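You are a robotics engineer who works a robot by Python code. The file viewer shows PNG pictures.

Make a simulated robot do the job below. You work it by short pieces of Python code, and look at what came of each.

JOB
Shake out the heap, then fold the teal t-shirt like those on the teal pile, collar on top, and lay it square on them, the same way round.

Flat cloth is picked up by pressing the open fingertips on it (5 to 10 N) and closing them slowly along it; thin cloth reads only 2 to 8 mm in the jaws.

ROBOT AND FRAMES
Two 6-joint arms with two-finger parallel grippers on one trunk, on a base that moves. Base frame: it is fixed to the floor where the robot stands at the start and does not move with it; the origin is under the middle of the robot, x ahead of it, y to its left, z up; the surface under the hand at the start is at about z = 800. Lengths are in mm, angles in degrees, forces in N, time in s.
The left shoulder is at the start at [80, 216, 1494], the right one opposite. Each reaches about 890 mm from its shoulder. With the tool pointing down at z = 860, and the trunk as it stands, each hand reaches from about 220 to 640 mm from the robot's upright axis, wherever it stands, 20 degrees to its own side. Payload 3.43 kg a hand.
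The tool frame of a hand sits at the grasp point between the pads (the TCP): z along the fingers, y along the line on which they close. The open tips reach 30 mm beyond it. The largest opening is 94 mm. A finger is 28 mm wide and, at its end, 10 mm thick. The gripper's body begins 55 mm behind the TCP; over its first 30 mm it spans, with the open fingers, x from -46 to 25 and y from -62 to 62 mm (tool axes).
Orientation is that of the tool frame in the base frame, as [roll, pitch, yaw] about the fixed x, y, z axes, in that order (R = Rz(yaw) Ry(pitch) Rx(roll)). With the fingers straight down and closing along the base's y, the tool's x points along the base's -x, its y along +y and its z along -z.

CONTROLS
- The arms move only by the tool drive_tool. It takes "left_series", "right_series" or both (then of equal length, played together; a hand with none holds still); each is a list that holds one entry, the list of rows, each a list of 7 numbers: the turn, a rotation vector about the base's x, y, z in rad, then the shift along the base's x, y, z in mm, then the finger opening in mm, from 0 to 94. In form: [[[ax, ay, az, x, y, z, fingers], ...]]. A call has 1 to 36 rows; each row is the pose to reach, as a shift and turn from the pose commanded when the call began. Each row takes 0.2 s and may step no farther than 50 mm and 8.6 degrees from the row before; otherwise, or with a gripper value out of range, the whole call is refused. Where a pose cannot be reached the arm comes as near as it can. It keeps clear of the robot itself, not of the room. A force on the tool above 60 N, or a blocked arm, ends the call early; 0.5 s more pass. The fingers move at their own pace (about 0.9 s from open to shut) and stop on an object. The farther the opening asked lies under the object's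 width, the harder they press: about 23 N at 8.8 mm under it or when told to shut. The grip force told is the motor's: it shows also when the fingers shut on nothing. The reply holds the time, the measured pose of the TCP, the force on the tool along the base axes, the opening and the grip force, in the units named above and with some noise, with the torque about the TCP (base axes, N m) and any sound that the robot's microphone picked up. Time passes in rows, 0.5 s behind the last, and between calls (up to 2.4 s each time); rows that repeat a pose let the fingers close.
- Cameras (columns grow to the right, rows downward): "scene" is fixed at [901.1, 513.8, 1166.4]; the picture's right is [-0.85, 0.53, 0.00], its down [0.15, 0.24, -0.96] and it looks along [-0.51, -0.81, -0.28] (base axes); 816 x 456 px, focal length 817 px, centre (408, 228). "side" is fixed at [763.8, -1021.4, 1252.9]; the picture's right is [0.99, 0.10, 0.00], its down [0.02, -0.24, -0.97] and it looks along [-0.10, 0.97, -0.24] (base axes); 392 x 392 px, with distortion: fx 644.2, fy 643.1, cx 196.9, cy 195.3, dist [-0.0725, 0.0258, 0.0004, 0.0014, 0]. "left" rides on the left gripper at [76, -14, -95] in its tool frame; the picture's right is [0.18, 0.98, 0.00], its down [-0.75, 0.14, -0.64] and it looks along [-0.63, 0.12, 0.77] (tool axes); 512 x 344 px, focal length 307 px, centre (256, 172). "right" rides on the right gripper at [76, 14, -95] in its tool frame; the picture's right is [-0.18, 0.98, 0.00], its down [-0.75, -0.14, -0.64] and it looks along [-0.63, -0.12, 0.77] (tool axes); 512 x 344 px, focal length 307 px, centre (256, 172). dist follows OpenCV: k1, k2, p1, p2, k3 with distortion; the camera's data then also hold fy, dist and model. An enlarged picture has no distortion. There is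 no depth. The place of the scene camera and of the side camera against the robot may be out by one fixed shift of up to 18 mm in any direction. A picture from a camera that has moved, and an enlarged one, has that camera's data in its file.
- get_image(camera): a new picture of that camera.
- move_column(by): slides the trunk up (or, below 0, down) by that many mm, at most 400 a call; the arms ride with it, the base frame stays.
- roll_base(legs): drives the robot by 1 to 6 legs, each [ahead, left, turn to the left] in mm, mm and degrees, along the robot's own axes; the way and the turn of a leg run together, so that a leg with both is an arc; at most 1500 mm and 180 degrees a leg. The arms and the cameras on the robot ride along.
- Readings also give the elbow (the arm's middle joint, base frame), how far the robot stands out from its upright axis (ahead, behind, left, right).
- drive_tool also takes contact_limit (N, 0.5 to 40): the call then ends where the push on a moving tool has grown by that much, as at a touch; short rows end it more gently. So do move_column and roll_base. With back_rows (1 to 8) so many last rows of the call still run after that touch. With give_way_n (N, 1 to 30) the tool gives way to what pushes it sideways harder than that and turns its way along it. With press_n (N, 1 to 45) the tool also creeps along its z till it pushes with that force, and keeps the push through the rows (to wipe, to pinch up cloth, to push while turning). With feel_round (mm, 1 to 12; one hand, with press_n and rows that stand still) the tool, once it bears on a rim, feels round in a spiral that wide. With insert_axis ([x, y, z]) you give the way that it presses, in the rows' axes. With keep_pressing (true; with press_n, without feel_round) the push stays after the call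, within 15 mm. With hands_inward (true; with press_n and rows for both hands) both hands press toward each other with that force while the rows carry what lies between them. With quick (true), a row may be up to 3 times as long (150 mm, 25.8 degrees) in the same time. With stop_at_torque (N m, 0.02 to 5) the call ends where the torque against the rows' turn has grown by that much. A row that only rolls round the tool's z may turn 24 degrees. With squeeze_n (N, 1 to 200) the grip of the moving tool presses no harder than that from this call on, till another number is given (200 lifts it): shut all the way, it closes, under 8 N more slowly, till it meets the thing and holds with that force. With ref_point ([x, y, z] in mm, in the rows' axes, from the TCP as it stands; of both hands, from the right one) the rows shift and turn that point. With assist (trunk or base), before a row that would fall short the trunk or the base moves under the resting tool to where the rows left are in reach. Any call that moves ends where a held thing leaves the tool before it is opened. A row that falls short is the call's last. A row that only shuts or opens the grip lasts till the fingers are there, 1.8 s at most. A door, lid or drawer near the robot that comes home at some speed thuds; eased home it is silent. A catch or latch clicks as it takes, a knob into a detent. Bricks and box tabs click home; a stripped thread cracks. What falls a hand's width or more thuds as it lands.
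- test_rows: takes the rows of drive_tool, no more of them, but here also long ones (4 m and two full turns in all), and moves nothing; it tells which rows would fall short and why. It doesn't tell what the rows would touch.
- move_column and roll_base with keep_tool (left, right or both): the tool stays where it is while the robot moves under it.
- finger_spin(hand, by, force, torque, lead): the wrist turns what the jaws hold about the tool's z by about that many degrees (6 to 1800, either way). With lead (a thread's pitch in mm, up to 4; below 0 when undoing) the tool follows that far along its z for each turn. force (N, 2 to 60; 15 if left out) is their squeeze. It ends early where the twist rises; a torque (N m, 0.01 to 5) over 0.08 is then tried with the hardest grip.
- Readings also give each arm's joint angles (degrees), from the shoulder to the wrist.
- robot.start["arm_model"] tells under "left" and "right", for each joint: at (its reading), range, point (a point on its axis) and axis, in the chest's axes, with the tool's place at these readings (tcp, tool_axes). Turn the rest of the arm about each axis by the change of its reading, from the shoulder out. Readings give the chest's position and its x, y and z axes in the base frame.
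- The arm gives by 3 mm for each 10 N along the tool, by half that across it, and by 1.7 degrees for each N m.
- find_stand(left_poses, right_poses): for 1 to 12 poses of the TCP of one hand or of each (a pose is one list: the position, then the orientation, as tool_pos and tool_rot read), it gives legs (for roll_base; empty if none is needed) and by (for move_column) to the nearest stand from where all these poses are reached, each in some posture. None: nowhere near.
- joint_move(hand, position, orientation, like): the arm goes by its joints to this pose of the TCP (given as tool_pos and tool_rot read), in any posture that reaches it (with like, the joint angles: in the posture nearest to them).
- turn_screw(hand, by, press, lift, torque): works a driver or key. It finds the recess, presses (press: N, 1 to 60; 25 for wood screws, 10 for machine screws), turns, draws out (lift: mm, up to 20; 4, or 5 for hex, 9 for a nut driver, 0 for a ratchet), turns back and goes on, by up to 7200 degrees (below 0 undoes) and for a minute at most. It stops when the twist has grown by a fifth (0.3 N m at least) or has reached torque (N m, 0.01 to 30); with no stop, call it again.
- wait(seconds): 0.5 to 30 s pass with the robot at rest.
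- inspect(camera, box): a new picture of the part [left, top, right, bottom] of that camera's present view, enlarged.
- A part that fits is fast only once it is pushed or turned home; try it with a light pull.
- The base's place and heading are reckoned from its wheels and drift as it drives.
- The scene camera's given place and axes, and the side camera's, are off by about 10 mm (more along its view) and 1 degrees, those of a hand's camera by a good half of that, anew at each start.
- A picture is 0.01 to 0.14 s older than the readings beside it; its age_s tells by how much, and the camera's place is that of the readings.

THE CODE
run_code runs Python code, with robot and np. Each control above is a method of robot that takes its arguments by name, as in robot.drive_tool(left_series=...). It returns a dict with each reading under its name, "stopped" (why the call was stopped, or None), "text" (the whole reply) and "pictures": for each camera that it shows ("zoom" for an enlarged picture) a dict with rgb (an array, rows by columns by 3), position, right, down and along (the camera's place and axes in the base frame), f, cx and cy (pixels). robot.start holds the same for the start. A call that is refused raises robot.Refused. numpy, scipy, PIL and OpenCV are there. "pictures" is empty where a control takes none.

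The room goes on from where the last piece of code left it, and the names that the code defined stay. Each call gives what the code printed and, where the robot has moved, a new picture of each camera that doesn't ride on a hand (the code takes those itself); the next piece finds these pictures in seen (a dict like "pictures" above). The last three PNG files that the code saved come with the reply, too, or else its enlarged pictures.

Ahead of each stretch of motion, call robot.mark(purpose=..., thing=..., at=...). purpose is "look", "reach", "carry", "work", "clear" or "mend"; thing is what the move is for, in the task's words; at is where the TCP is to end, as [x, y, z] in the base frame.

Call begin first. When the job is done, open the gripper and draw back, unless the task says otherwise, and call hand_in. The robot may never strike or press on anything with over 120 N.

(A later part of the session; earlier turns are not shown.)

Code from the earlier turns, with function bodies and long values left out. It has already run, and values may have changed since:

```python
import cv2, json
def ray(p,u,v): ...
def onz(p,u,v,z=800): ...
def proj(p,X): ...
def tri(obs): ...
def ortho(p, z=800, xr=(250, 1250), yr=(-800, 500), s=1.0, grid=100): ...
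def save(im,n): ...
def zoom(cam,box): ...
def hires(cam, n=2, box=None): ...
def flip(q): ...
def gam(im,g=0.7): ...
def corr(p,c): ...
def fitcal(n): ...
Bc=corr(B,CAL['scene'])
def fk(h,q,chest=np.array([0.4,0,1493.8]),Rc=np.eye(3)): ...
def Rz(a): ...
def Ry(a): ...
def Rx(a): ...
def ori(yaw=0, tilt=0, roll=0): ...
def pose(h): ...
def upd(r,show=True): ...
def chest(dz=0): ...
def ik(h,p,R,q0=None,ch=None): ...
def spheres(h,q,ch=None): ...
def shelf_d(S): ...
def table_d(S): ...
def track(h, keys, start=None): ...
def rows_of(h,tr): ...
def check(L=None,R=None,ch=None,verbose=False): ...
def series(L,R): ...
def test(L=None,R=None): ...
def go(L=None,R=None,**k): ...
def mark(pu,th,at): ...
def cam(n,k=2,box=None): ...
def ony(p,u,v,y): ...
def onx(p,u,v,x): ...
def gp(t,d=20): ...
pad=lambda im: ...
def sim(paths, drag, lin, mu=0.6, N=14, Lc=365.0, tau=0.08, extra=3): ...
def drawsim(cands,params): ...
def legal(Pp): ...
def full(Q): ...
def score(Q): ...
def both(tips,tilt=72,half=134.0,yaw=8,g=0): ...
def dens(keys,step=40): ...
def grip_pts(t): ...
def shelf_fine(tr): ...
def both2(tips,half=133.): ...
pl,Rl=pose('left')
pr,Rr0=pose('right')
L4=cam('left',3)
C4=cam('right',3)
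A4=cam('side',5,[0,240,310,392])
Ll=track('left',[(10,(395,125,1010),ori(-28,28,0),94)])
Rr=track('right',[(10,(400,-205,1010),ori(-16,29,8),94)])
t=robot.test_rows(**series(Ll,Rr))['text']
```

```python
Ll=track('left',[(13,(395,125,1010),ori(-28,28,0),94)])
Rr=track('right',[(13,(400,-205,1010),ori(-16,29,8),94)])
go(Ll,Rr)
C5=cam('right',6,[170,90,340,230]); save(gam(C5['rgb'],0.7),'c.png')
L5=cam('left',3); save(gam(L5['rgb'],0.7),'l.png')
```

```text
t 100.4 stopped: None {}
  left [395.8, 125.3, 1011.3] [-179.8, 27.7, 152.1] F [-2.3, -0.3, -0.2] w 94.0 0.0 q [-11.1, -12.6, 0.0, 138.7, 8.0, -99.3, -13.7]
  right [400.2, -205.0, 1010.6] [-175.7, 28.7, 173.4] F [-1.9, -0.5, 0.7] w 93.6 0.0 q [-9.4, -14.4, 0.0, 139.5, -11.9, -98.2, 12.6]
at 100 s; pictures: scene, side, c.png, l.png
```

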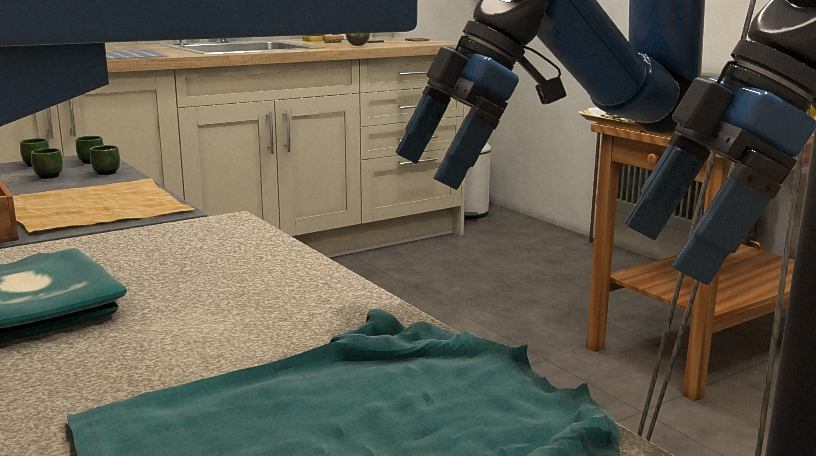

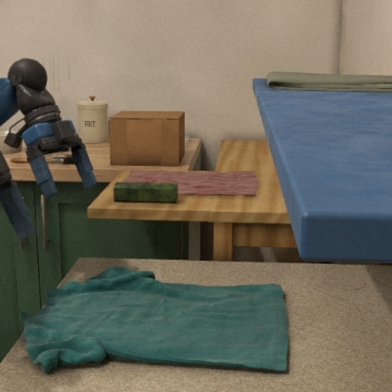

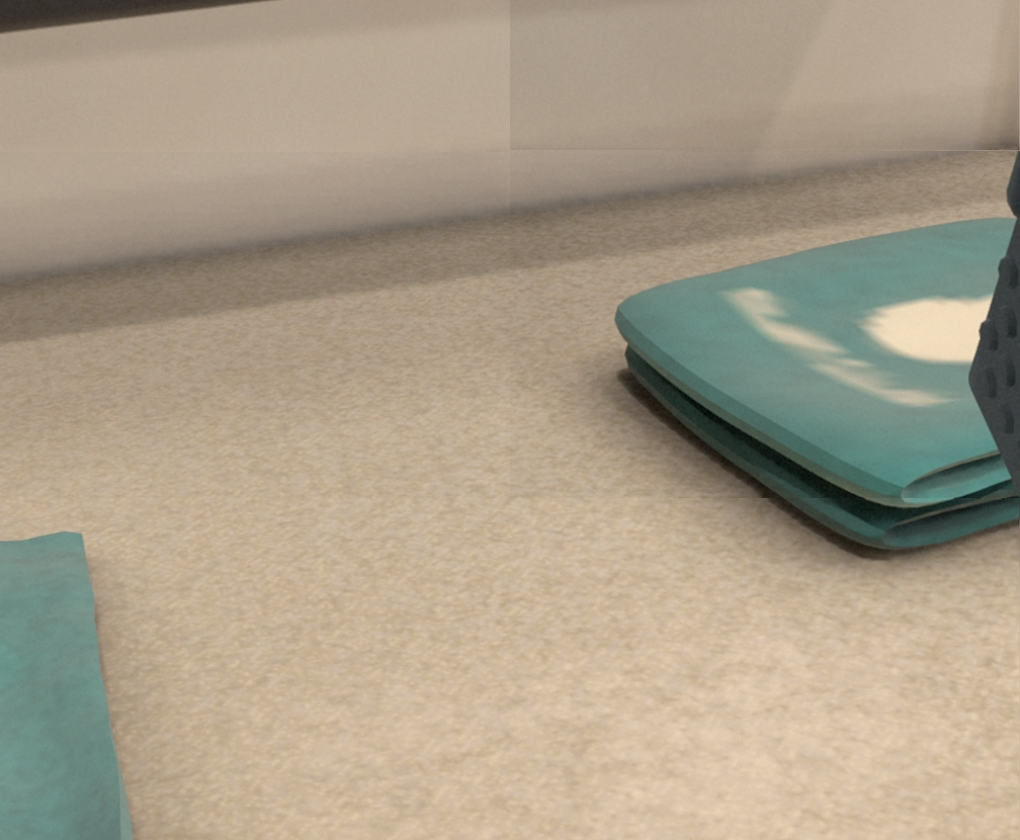

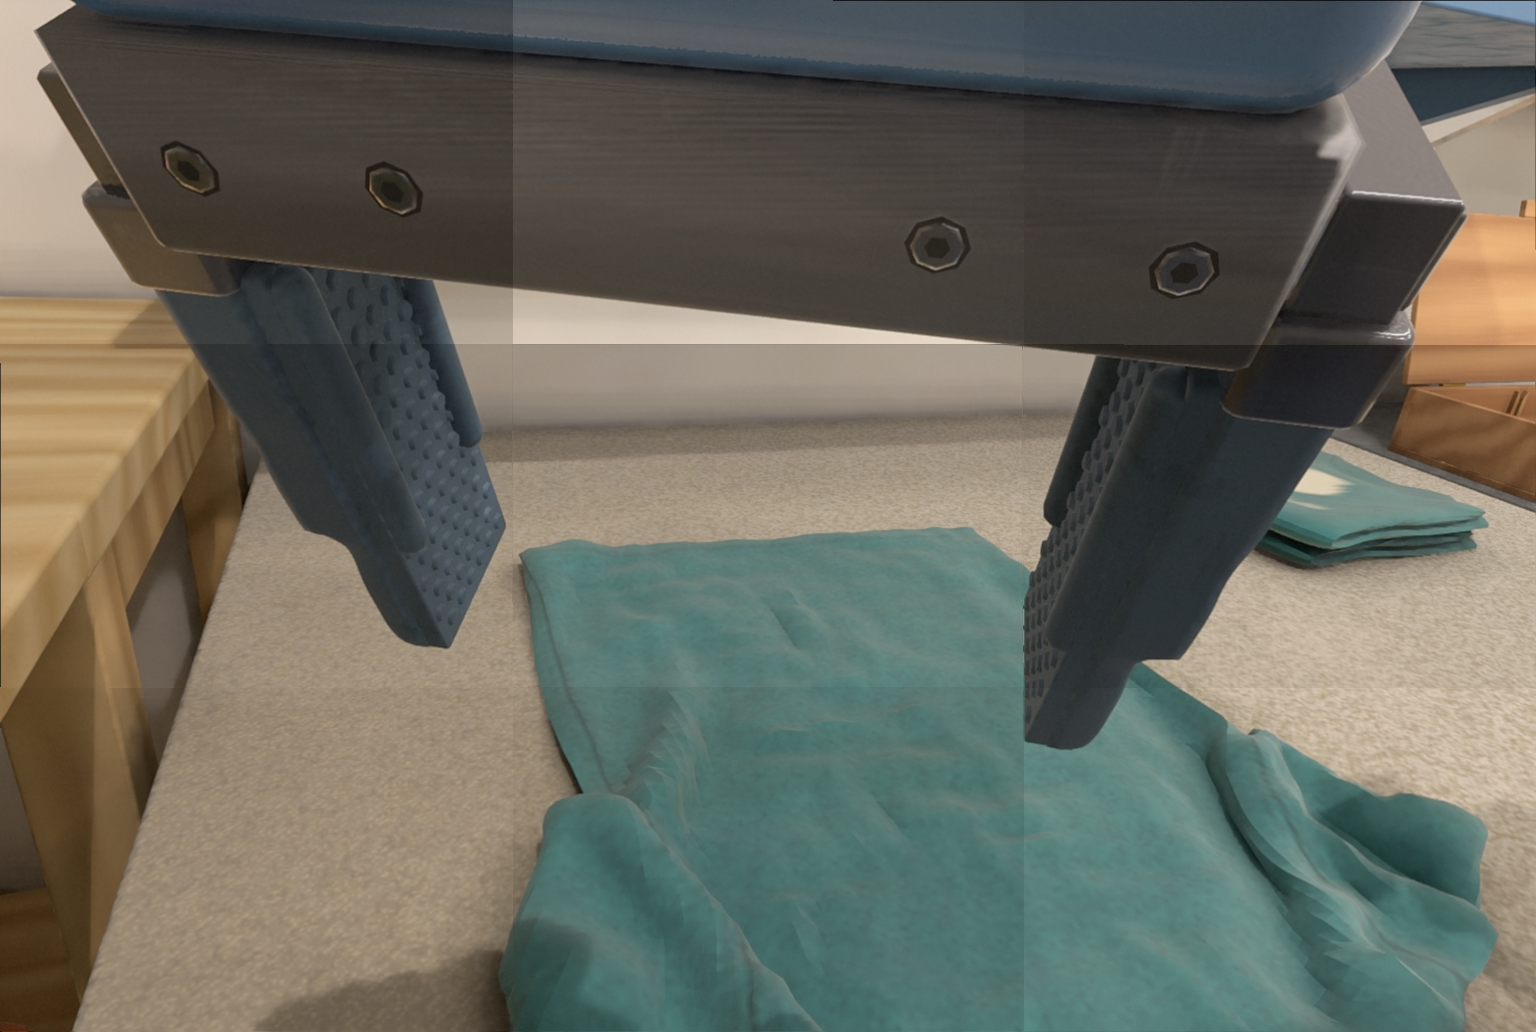

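```python
print('near fold corner',tri([(C5,903,497),(Bc,253,580),(L5,1330,547)]),tri([(C5,903,497),(Bc,253,580)]))
for z in (822,828,834): print(z,'fold near',onz(C5,903,497,z).round(),'fold far',onz(C5,618,318,z).round(),'far side',onz(C5,1000,218,z+6).round(),'collar near',onz(L5,1484,513,z).round(),onz(Bc,152,497,z).round())
print('lower',onz(C5,882,542,808).round(),onz(C5,627,357,808).round())
C6=cam('right',3)
save(np.hstack([gam(ortho(C6,834,(650,980),(-680,-330),2,50)),gam(ortho(Bc,834,(650,980),(-680,-330),2,50))]),'p.png')
save(np.hstack([gam(ortho(L5,808,(350,850),(-300,230),1.5,50)),gam(ortho(A4,808,(350,850),(-300,230),1.5,50))]),'o.png')
save(np.hstack([gam(ortho(L4,808,(350,850),(-300,230),1.5,50)),gam(ortho(C4,808,(350,850),(-300,230),1.5,50))]),'o2.png')
```

```text
near fold corner (array([ 698.48193032, -408.99582118,  832.10704041]), [5.3, 3.7, 7.7]) (array([ 694.93407942, -413.09908398,  832.87178334]), [0.4, 0.4])
822 fold near [ 714. -424.  822.] fold far [ 883. -402.  822.] far side [ 920. -585.  828.] collar near [ 755. -635.  822.] [ 710. -641.  822.]
828 fold near [ 703. -418.  828.] fold far [ 868. -396.  828.] far side [ 904. -575.  834.] collar near [ 743. -615.  828.] [ 713. -622.  828.]
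834 fold near [ 692. -411.  834.] fold far [ 853. -390.  834.] far side [ 887. -564.  840.] collar near [ 731. -594.  834.] [ 716. -603.  834.]
lower [ 715. -419.  808.] [ 878. -404.  808.]
at 100 s; pictures: p.png, o.png, o2.png
```

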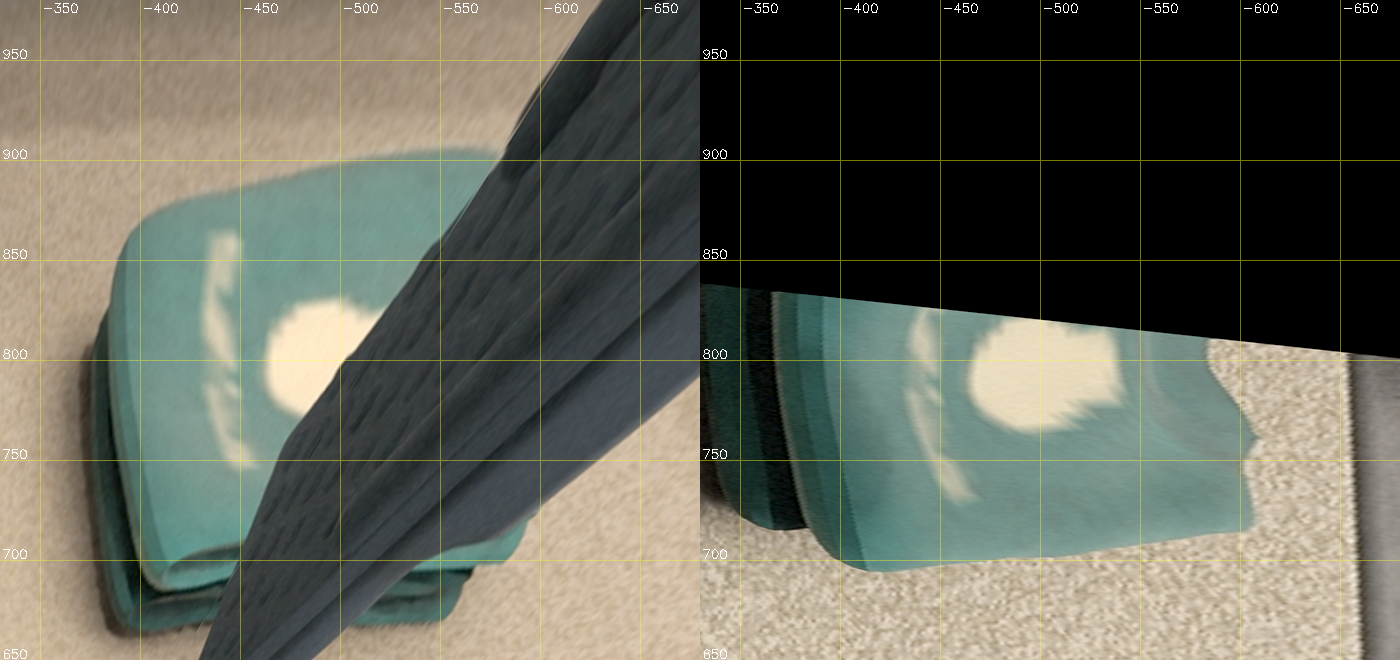

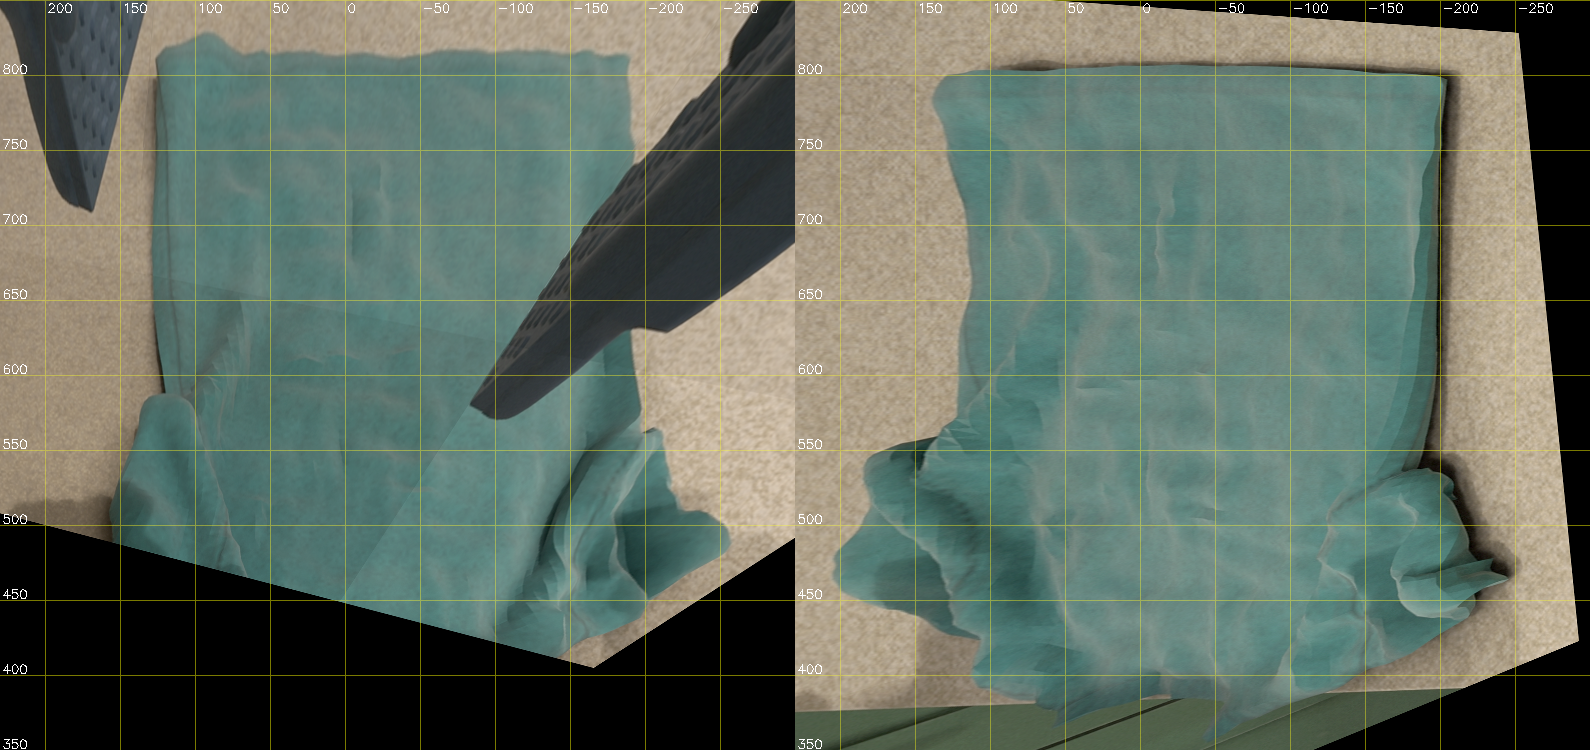

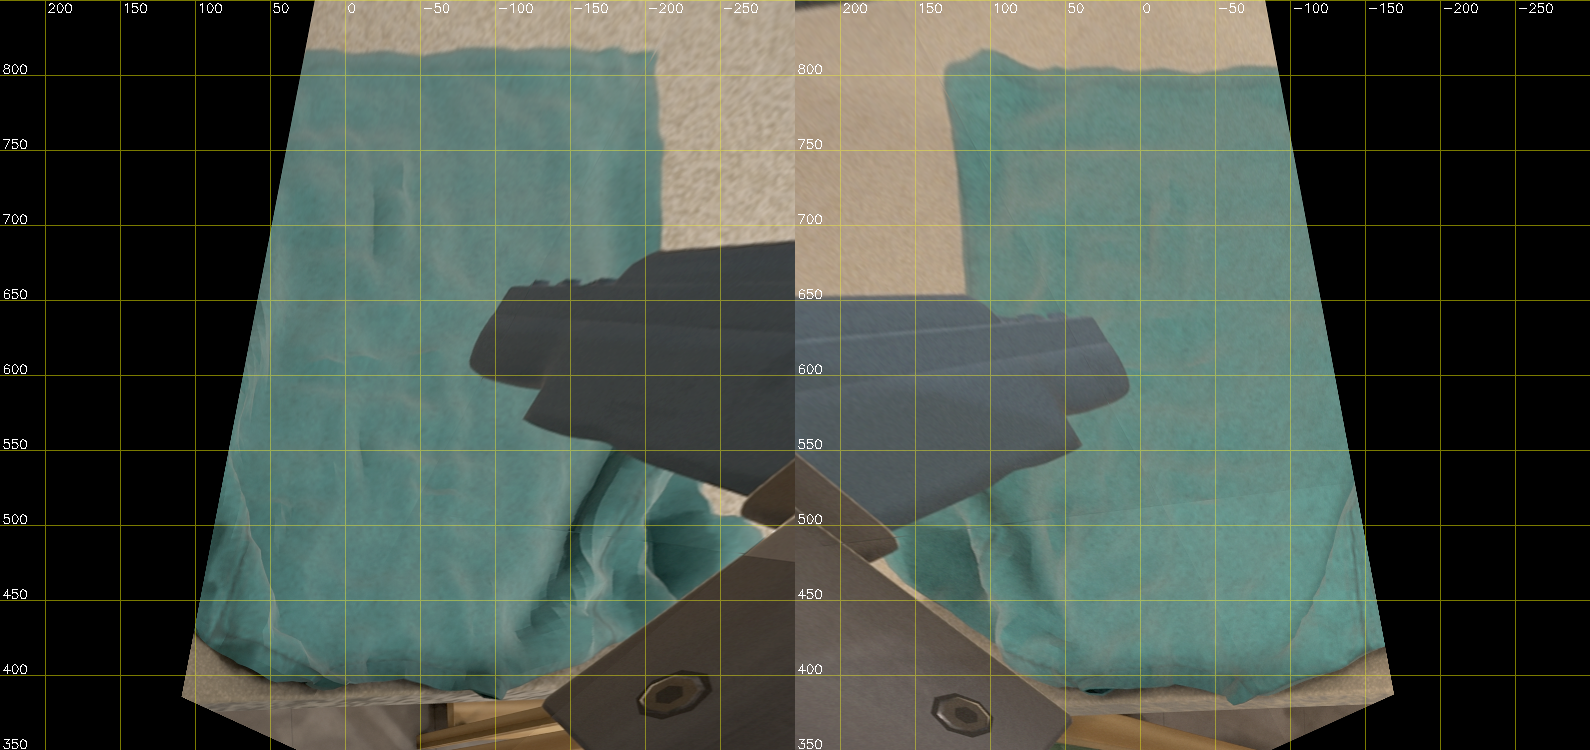

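```python
Ll=track('left',[(6,(432,150,925),ori(0,6,0),80)])
Rr=track('right',[(6,(432,-215,925),ori(0,6,0),80)])
res=check(Ll,Rr); t=robot.test_rows(**series(Ll,Rr))['text']; print(t)
if 'every row' in t:
    mark('reach','sleeves of the teal t-shirt',(432,-215,925))
    go(Ll,Rr)
    C7=cam('right',3); save(gam(C7['rgb'],0.6),'c.png')
    L7=cam('left',3); save(gam(L7['rgb'],0.6),'l.png')
```

```text
ik err 0.0 shelf 273 table 158 arms 199 steps [(16, np.float64(5.9)), (15, np.float64(4.1))] end q {'left': [-11.0, -1.0, 0.0, 115.0, -1.0, -108.0, 11.0], 'right': [-0.0, -2.0, 0.0, 116.0, -0.0, -108.0, 0.0]}
every row is in reach
t 102.6 stopped: None {}
  left [431.4, 149.9, 924.7] [179.9, 6.3, -179.8] F [0.4, 0.7, -0.3] w 79.0 0.1 q [-11.4, -1.2, 0.0, 115.0, -1.5, -107.6, 11.1]
  right [431.7, -214.8, 924.6] [-179.7, 6.1, 180.0] F [0.2, 0.0, -0.9] w 79.6 0.1 q [-0.3, -2.1, 0.0, 115.9, -0.3, -107.7, 0.3]
at 103 s; pictures: scene, side, c.png, l.png
```

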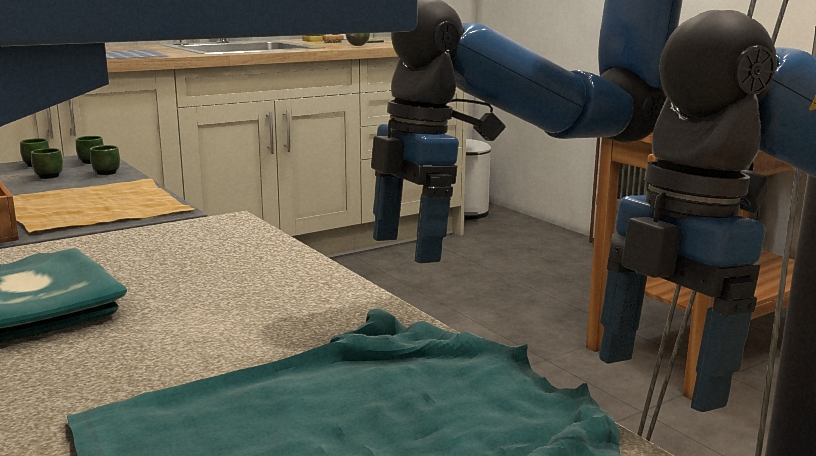

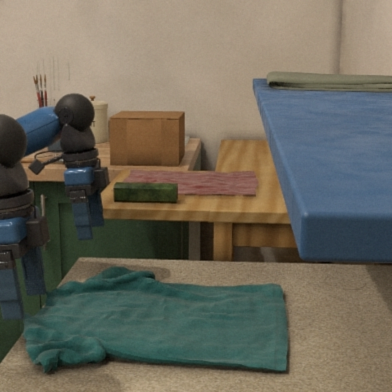

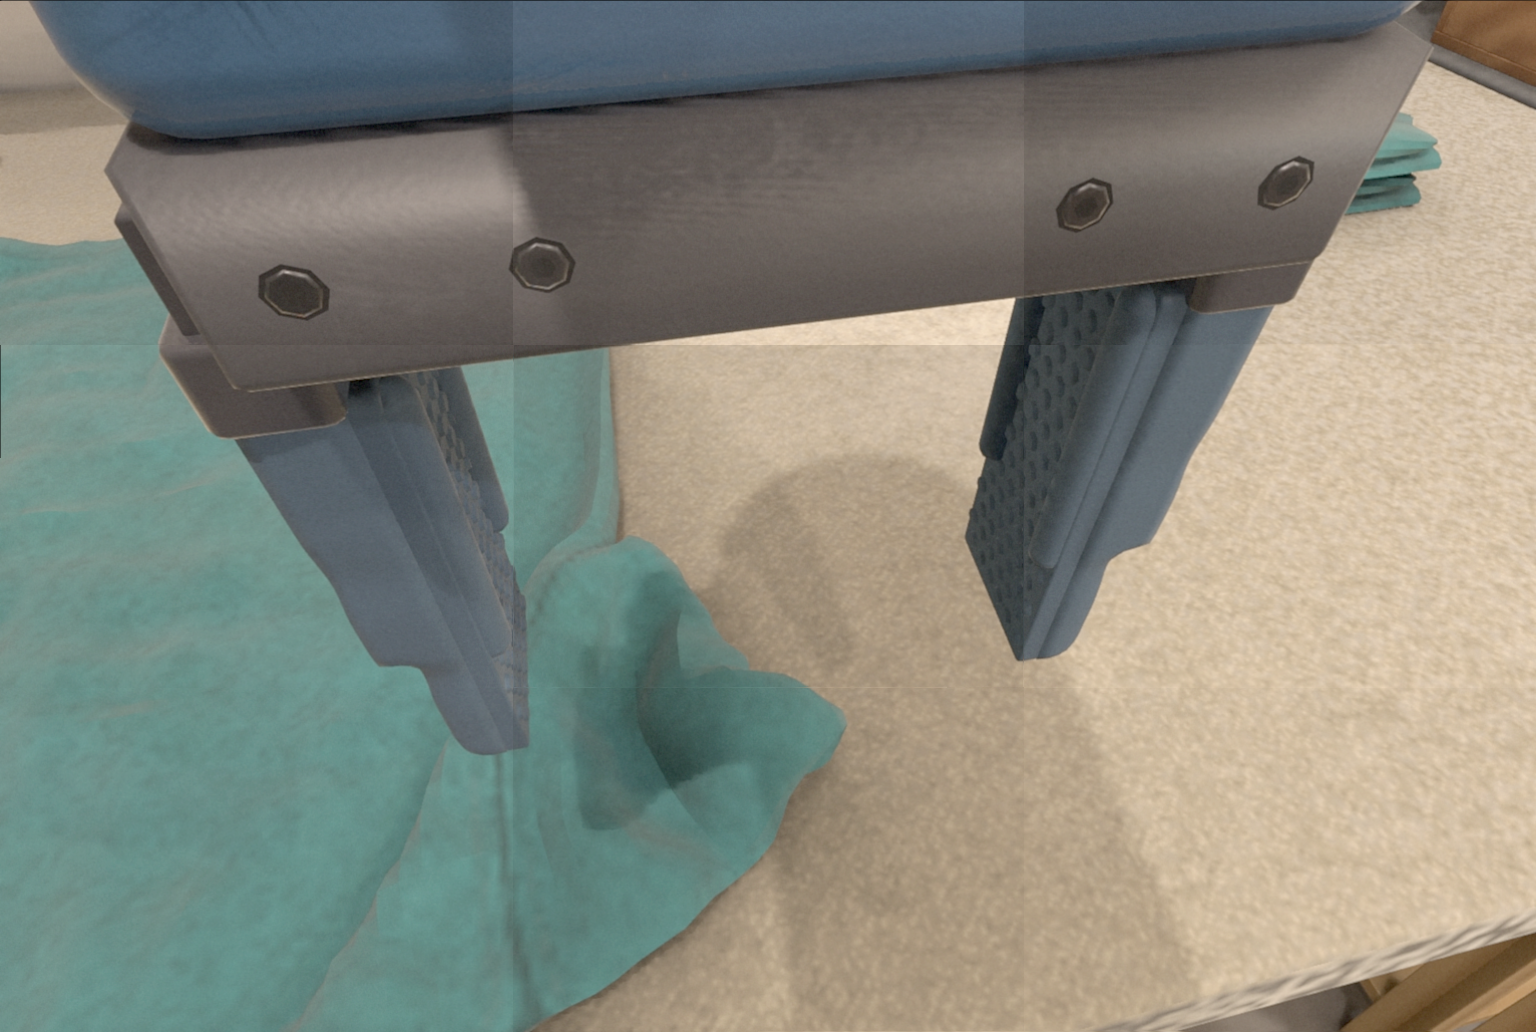

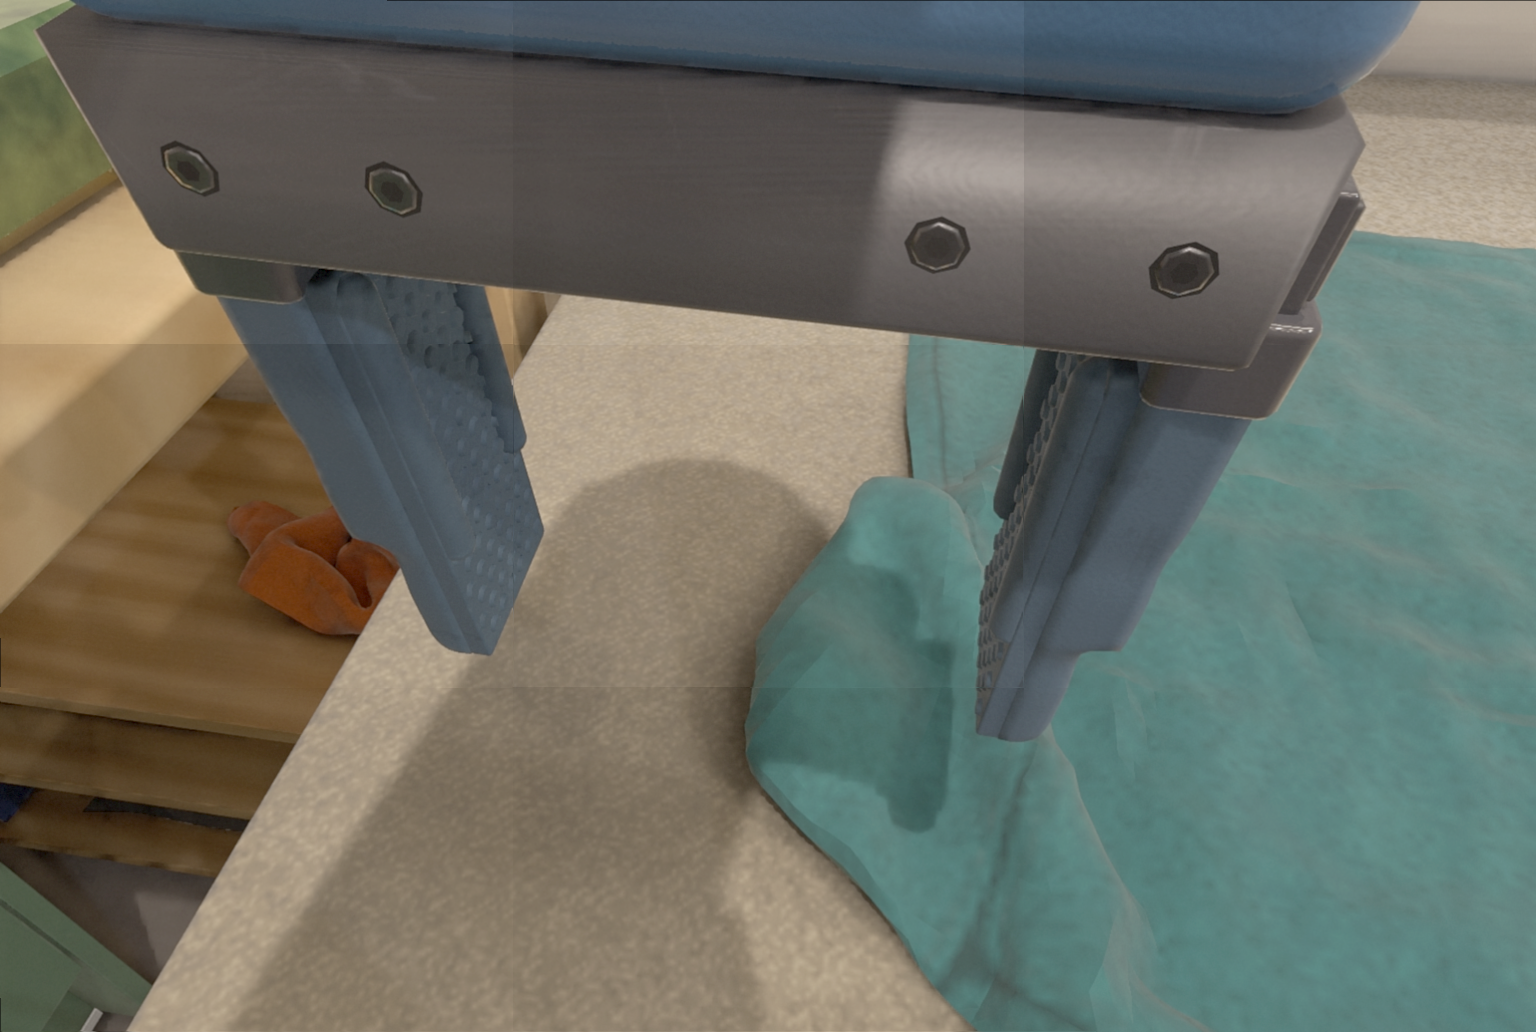

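```python
print('R hump',tri([(C7,790,680),(A4,290,555)]),'R tip',tri([(C7,845,722),(A4,212,655)]), 'R armpit',tri([(C7,630,537),(A4,520,560)]))
print('L armpit bump',tri([(L7,890,478),(A4,765,165),(L5,590,795)]),'L hump',tri([(L7,790,650),(A4,585,135)]))
save(np.hstack([gam(ortho(L7,818,(380,620),(30,220),3,20),0.6),gam(ortho(C7,818,(380,620),(-290,-100),3,20),0.6)]),'o.png')
B7=cam('scene',6,[310,295,470,375]); save(gam(B7['rgb'],0.55),'b.png')
A7=cam('side',6,[15,325,125,385]); save(gam(cv2.resize(A7['rgb'],None,fx=2,fy=2,interpolation=cv2.INTER_CUBIC),0.55),'a.png')
```

```text
R hump (array([ 477.18127221, -225.25047327,  832.34106695]), [4.8, 4.8]) R tip (array([ 466.31003849, -241.92547917,  815.03623109]), [2.9, 2.9]) R armpit (array([ 538.74605728, -193.48824135,  820.96381542]), [0.1, 0.1])
L armpit bump (array([557.65735661, 127.56945048, 827.54284111]), [7.0, 2.6, 7.0]) L hump (array([482.89526465, 151.87634138, 827.70922438]), [2.5, 2.5])
at 103 s; pictures: o.png, b.png, a.png
```

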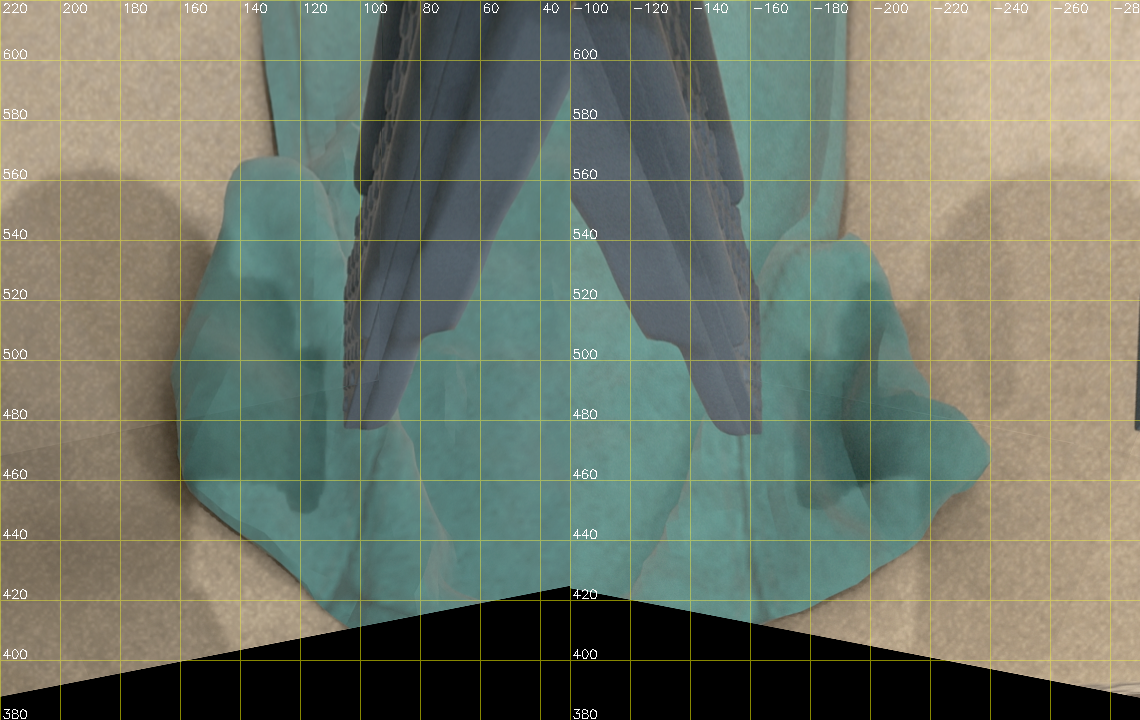

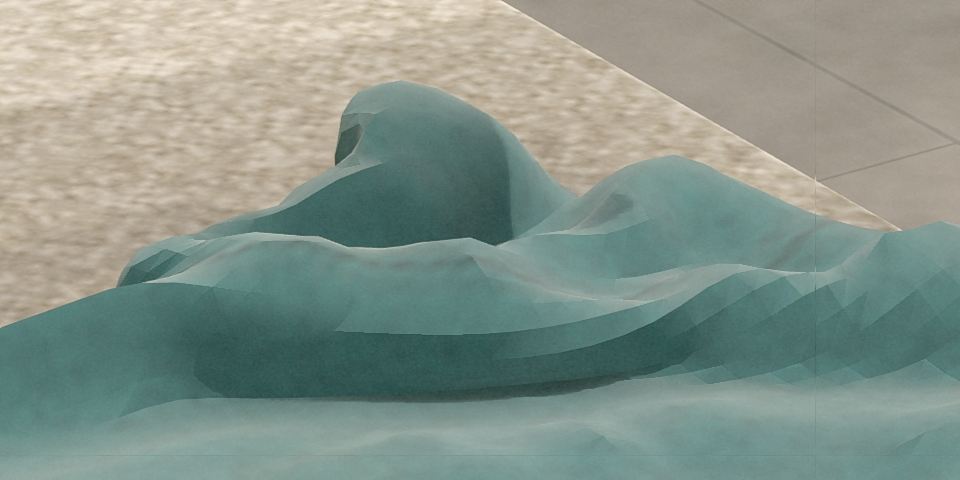

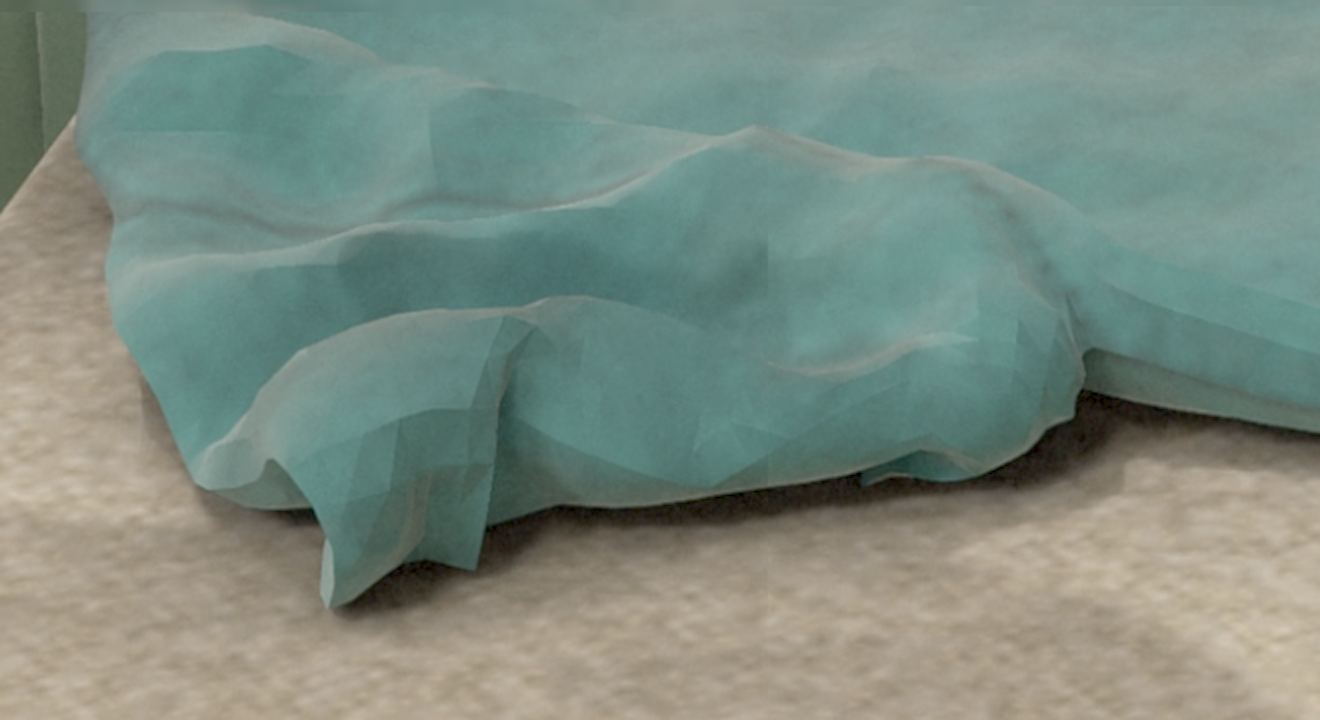

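```python
Ll=track('left',[(4,(483,152,870),ori(0,4,0),42),(7,(483,152,842),None,42)])
Rr=track('right',[(4,(464,-227,870),ori(0,4,0),46),(7,(464,-227,840),None,46)])
res=check(Ll,Rr)
mark('reach','sleeves of the teal t-shirt',(464,-227,832))
go(Ll,Rr)
Ll=track('left',[(5,None,None,42),(11,None,None,0),(12,None,None,0)])
Rr=track('right',[(5,None,None,46),(11,None,None,0),(12,None,None,0)])
go(Ll,Rr,press_n=5)
C7=cam('right',2); L7=cam('left',2); save(gam(np.vstack([L7['rgb'],C7['rgb']]),0.6),'l.png')
```

```text
ik err 0.0 shelf 226 table 73 arms 226 steps [(25, np.float64(0.6)), (20, np.float64(0.5))] end q {'left': [-9.0, 6.0, 0.0, 92.0, -1.0, -94.0, 9.0], 'right': [2.0, 2.0, 0.0, 96.0, 0.0, -94.0, -2.0]}
t 104.3 stopped: None {}
  left [483.2, 152.0, 842.0] [-180.0, 3.6, 179.8] F [-0.1, 0.3, 1.3] w 41.7 0.1 q [-9.2, 6.1, 0.0, 91.5, -0.6, -94.0, 8.9]
  right [464.2, -227.5, 839.8] [179.6, 4.0, 179.9] F [0.3, -0.4, 1.4] w 45.6 0.0 q [2.0, 2.1, 0.0, 95.9, 0.5, -94.0, -1.9]
t 113.1 stopped: None {}
  left [482.5, 152.5, 835.6] [-179.9, 4.0, 179.7] F [0.8, 0.4, 4.0] w 2.4 18.0 q [-9.2, 5.9, 0.0, 90.5, -0.5, -92.5, 8.9]
  right [464.6, -226.6, 833.9] [179.7, 4.0, 180.0] F [-0.9, 1.0, 5.3] w 7.8 2.9 q [1.9, 2.3, 0.0, 94.6, 0.4, -92.9, -1.9]
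at 113 s; pictures: scene, side, l.png
```

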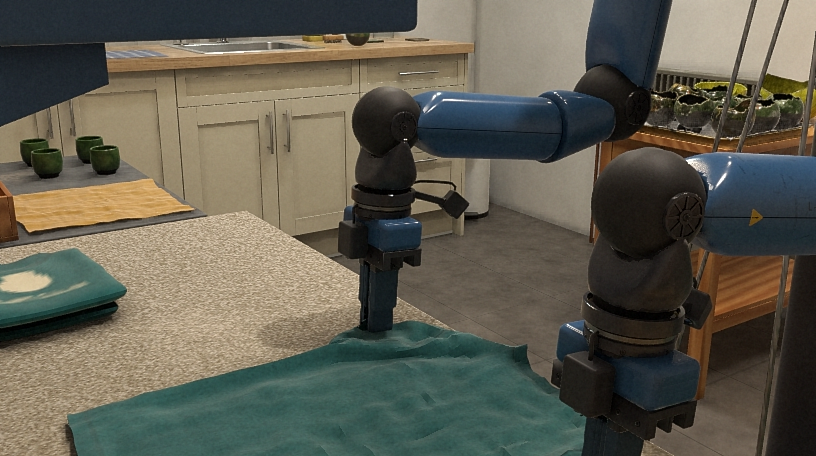

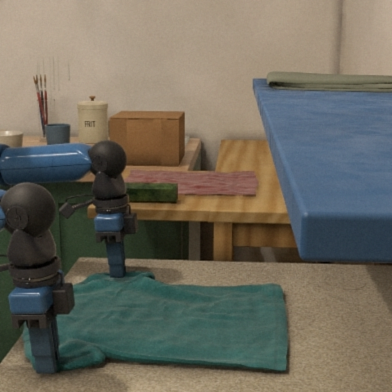

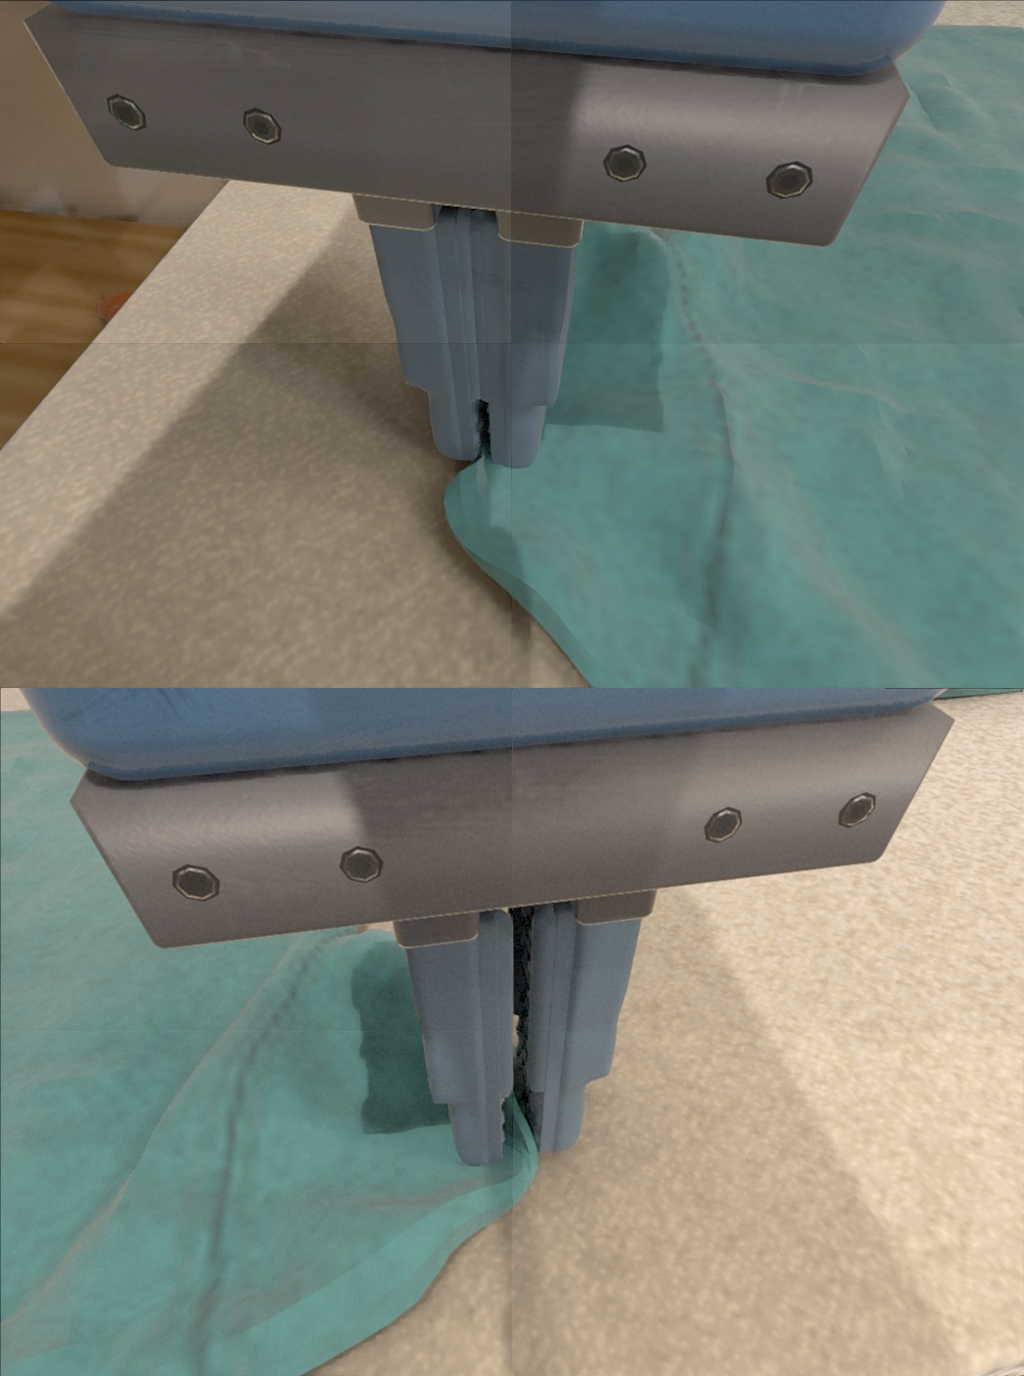

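```python
Ll=track('left',[(1,None,None,0),(5,(481,154,872),None,0),(6,None,None,0)])
Rr=track('right',[(1,None,None,0),(5,(464,-224,868),None,0),(6,None,None,0)])
mark('work','fold the sleeves of the teal t-shirt in',(464,-224,868))
go(Ll,Rr)
C7=cam('right',2); L7=cam('left',2); save(gam(np.vstack([L7['rgb'],C7['rgb']]),0.6),'l.png')
A7=cam('side',5,[0,230,200,392]); save(gam(A7['rgb'],0.6),'a.png')
```

```text
t 114.4 stopped: None {}
  left [481.7, 153.0, 870.5] [-179.9, 4.0, 179.7] F [-1.6, -1.0, 0.3] w 2.4 18.0 q [-9.1, 5.9, 0.0, 96.9, -0.6, -98.8, 8.8]
  right [463.7, -224.8, 866.4] [179.7, 3.9, -180.0] F [-0.3, -0.4, -1.5] w 4.4 22.1 q [1.6, 2.3, 0.0, 100.4, 0.4, -98.9, -1.5]
at 115 s; pictures: scene, side, l.png, a.png
```

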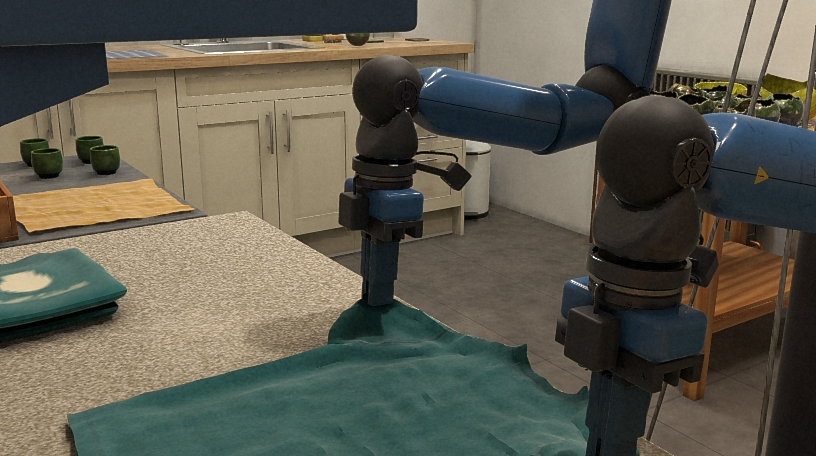

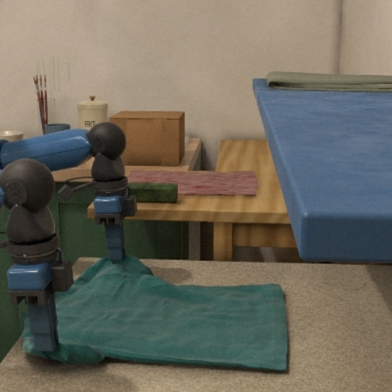

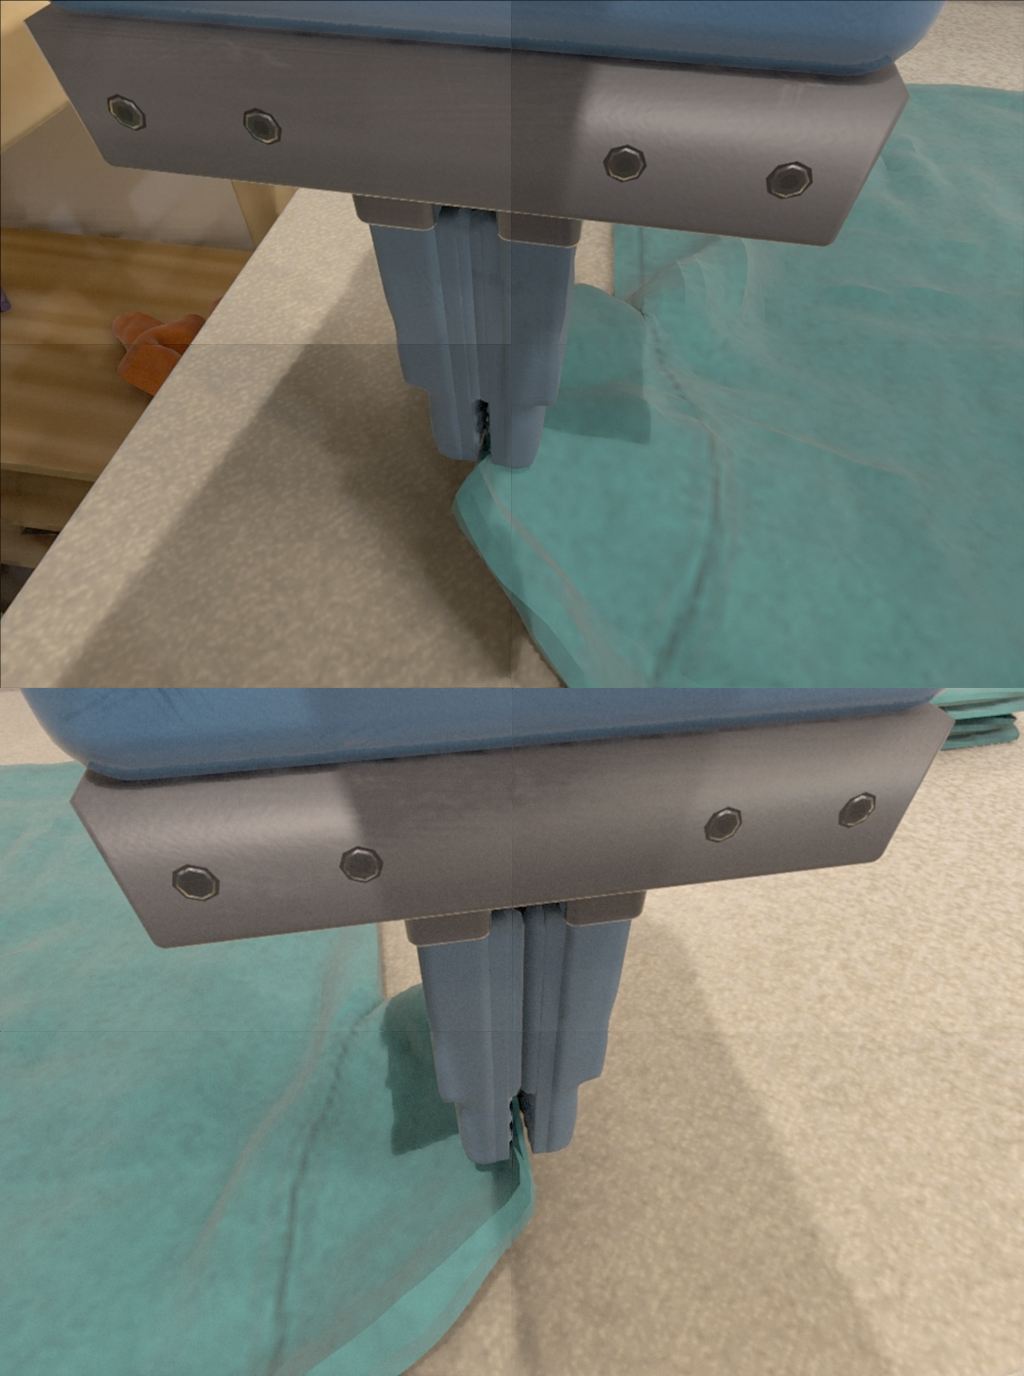

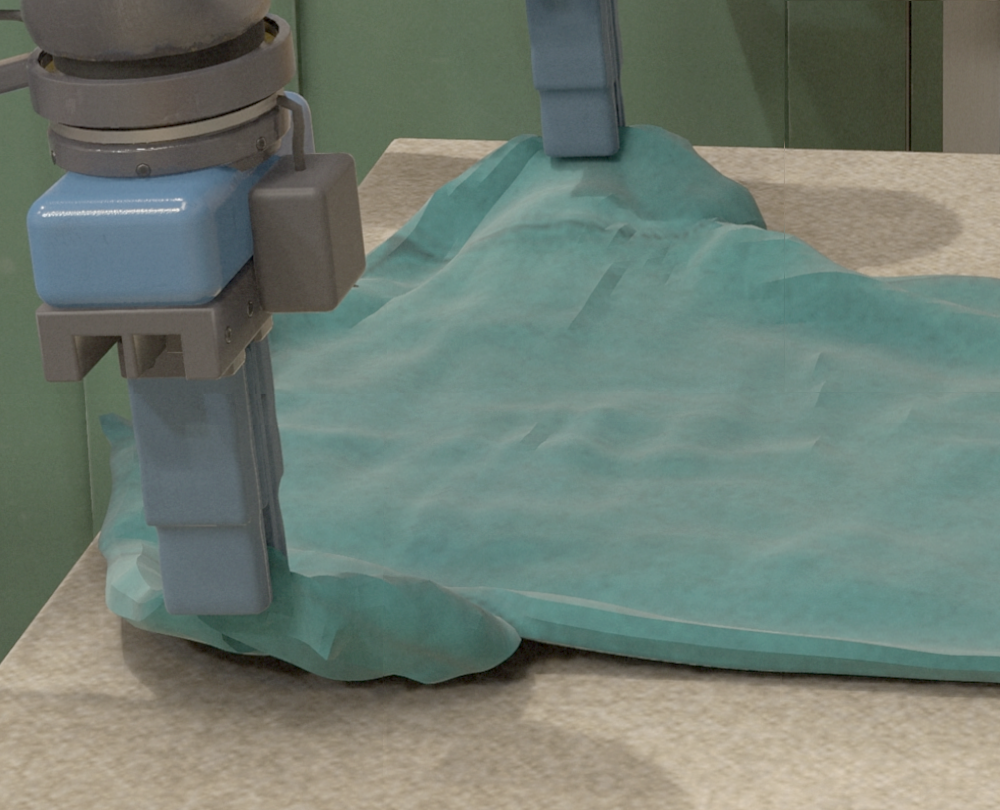

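```python
Rr=track('right',[(3,(465,-195,900),ori(0,4,0),0),(6,(467,-130,915),None,0),(9,(468,-72,890),None,0),(12,(468,-44,853),None,0),(13,None,None,0)])
res=check(None,Rr)
mark('work','fold the right side of the teal t-shirt in',(468,-44,853))
go(None,Rr)
C7=cam('right',2); save(gam(C7['rgb'],0.6),'l.png')
A7=cam('side',5,[0,240,310,392]); save(gam(A7['rgb'],0.6),'a.png')
B7=cam('scene',2); save(gam(B7['rgb'][456:],0.6),'b.png')
```

```text
ik err 0.0 shelf 227 table 86 arms 55 steps [(24, np.float64(0.1))] end q {'left': [-9.0, 6.0, 0.0, 97.0, -1.0, -99.0, 9.0], 'right': [-25.0, 9.0, 0.0, 90.0, -2.0, -95.0, 24.0]}
t 117.5 stopped: None {}
  left [481.6, 153.0, 870.2] [-179.9, 4.0, 179.7] F [-1.5, -0.9, 0.2] w 2.4 17.7 q [-9.1, 5.9, 0.0, 96.8, -0.6, -98.8, 8.8]
  right [468.5, -44.1, 852.6] [-180.0, 4.0, 179.9] F [-0.8, -0.6, -0.4] w 4.4 22.0 q [-24.6, 8.8, 0.0, 90.0, -1.7, -95.1, 24.5]
at 118 s; pictures: scene, side, l.png, a.png, b.png
```

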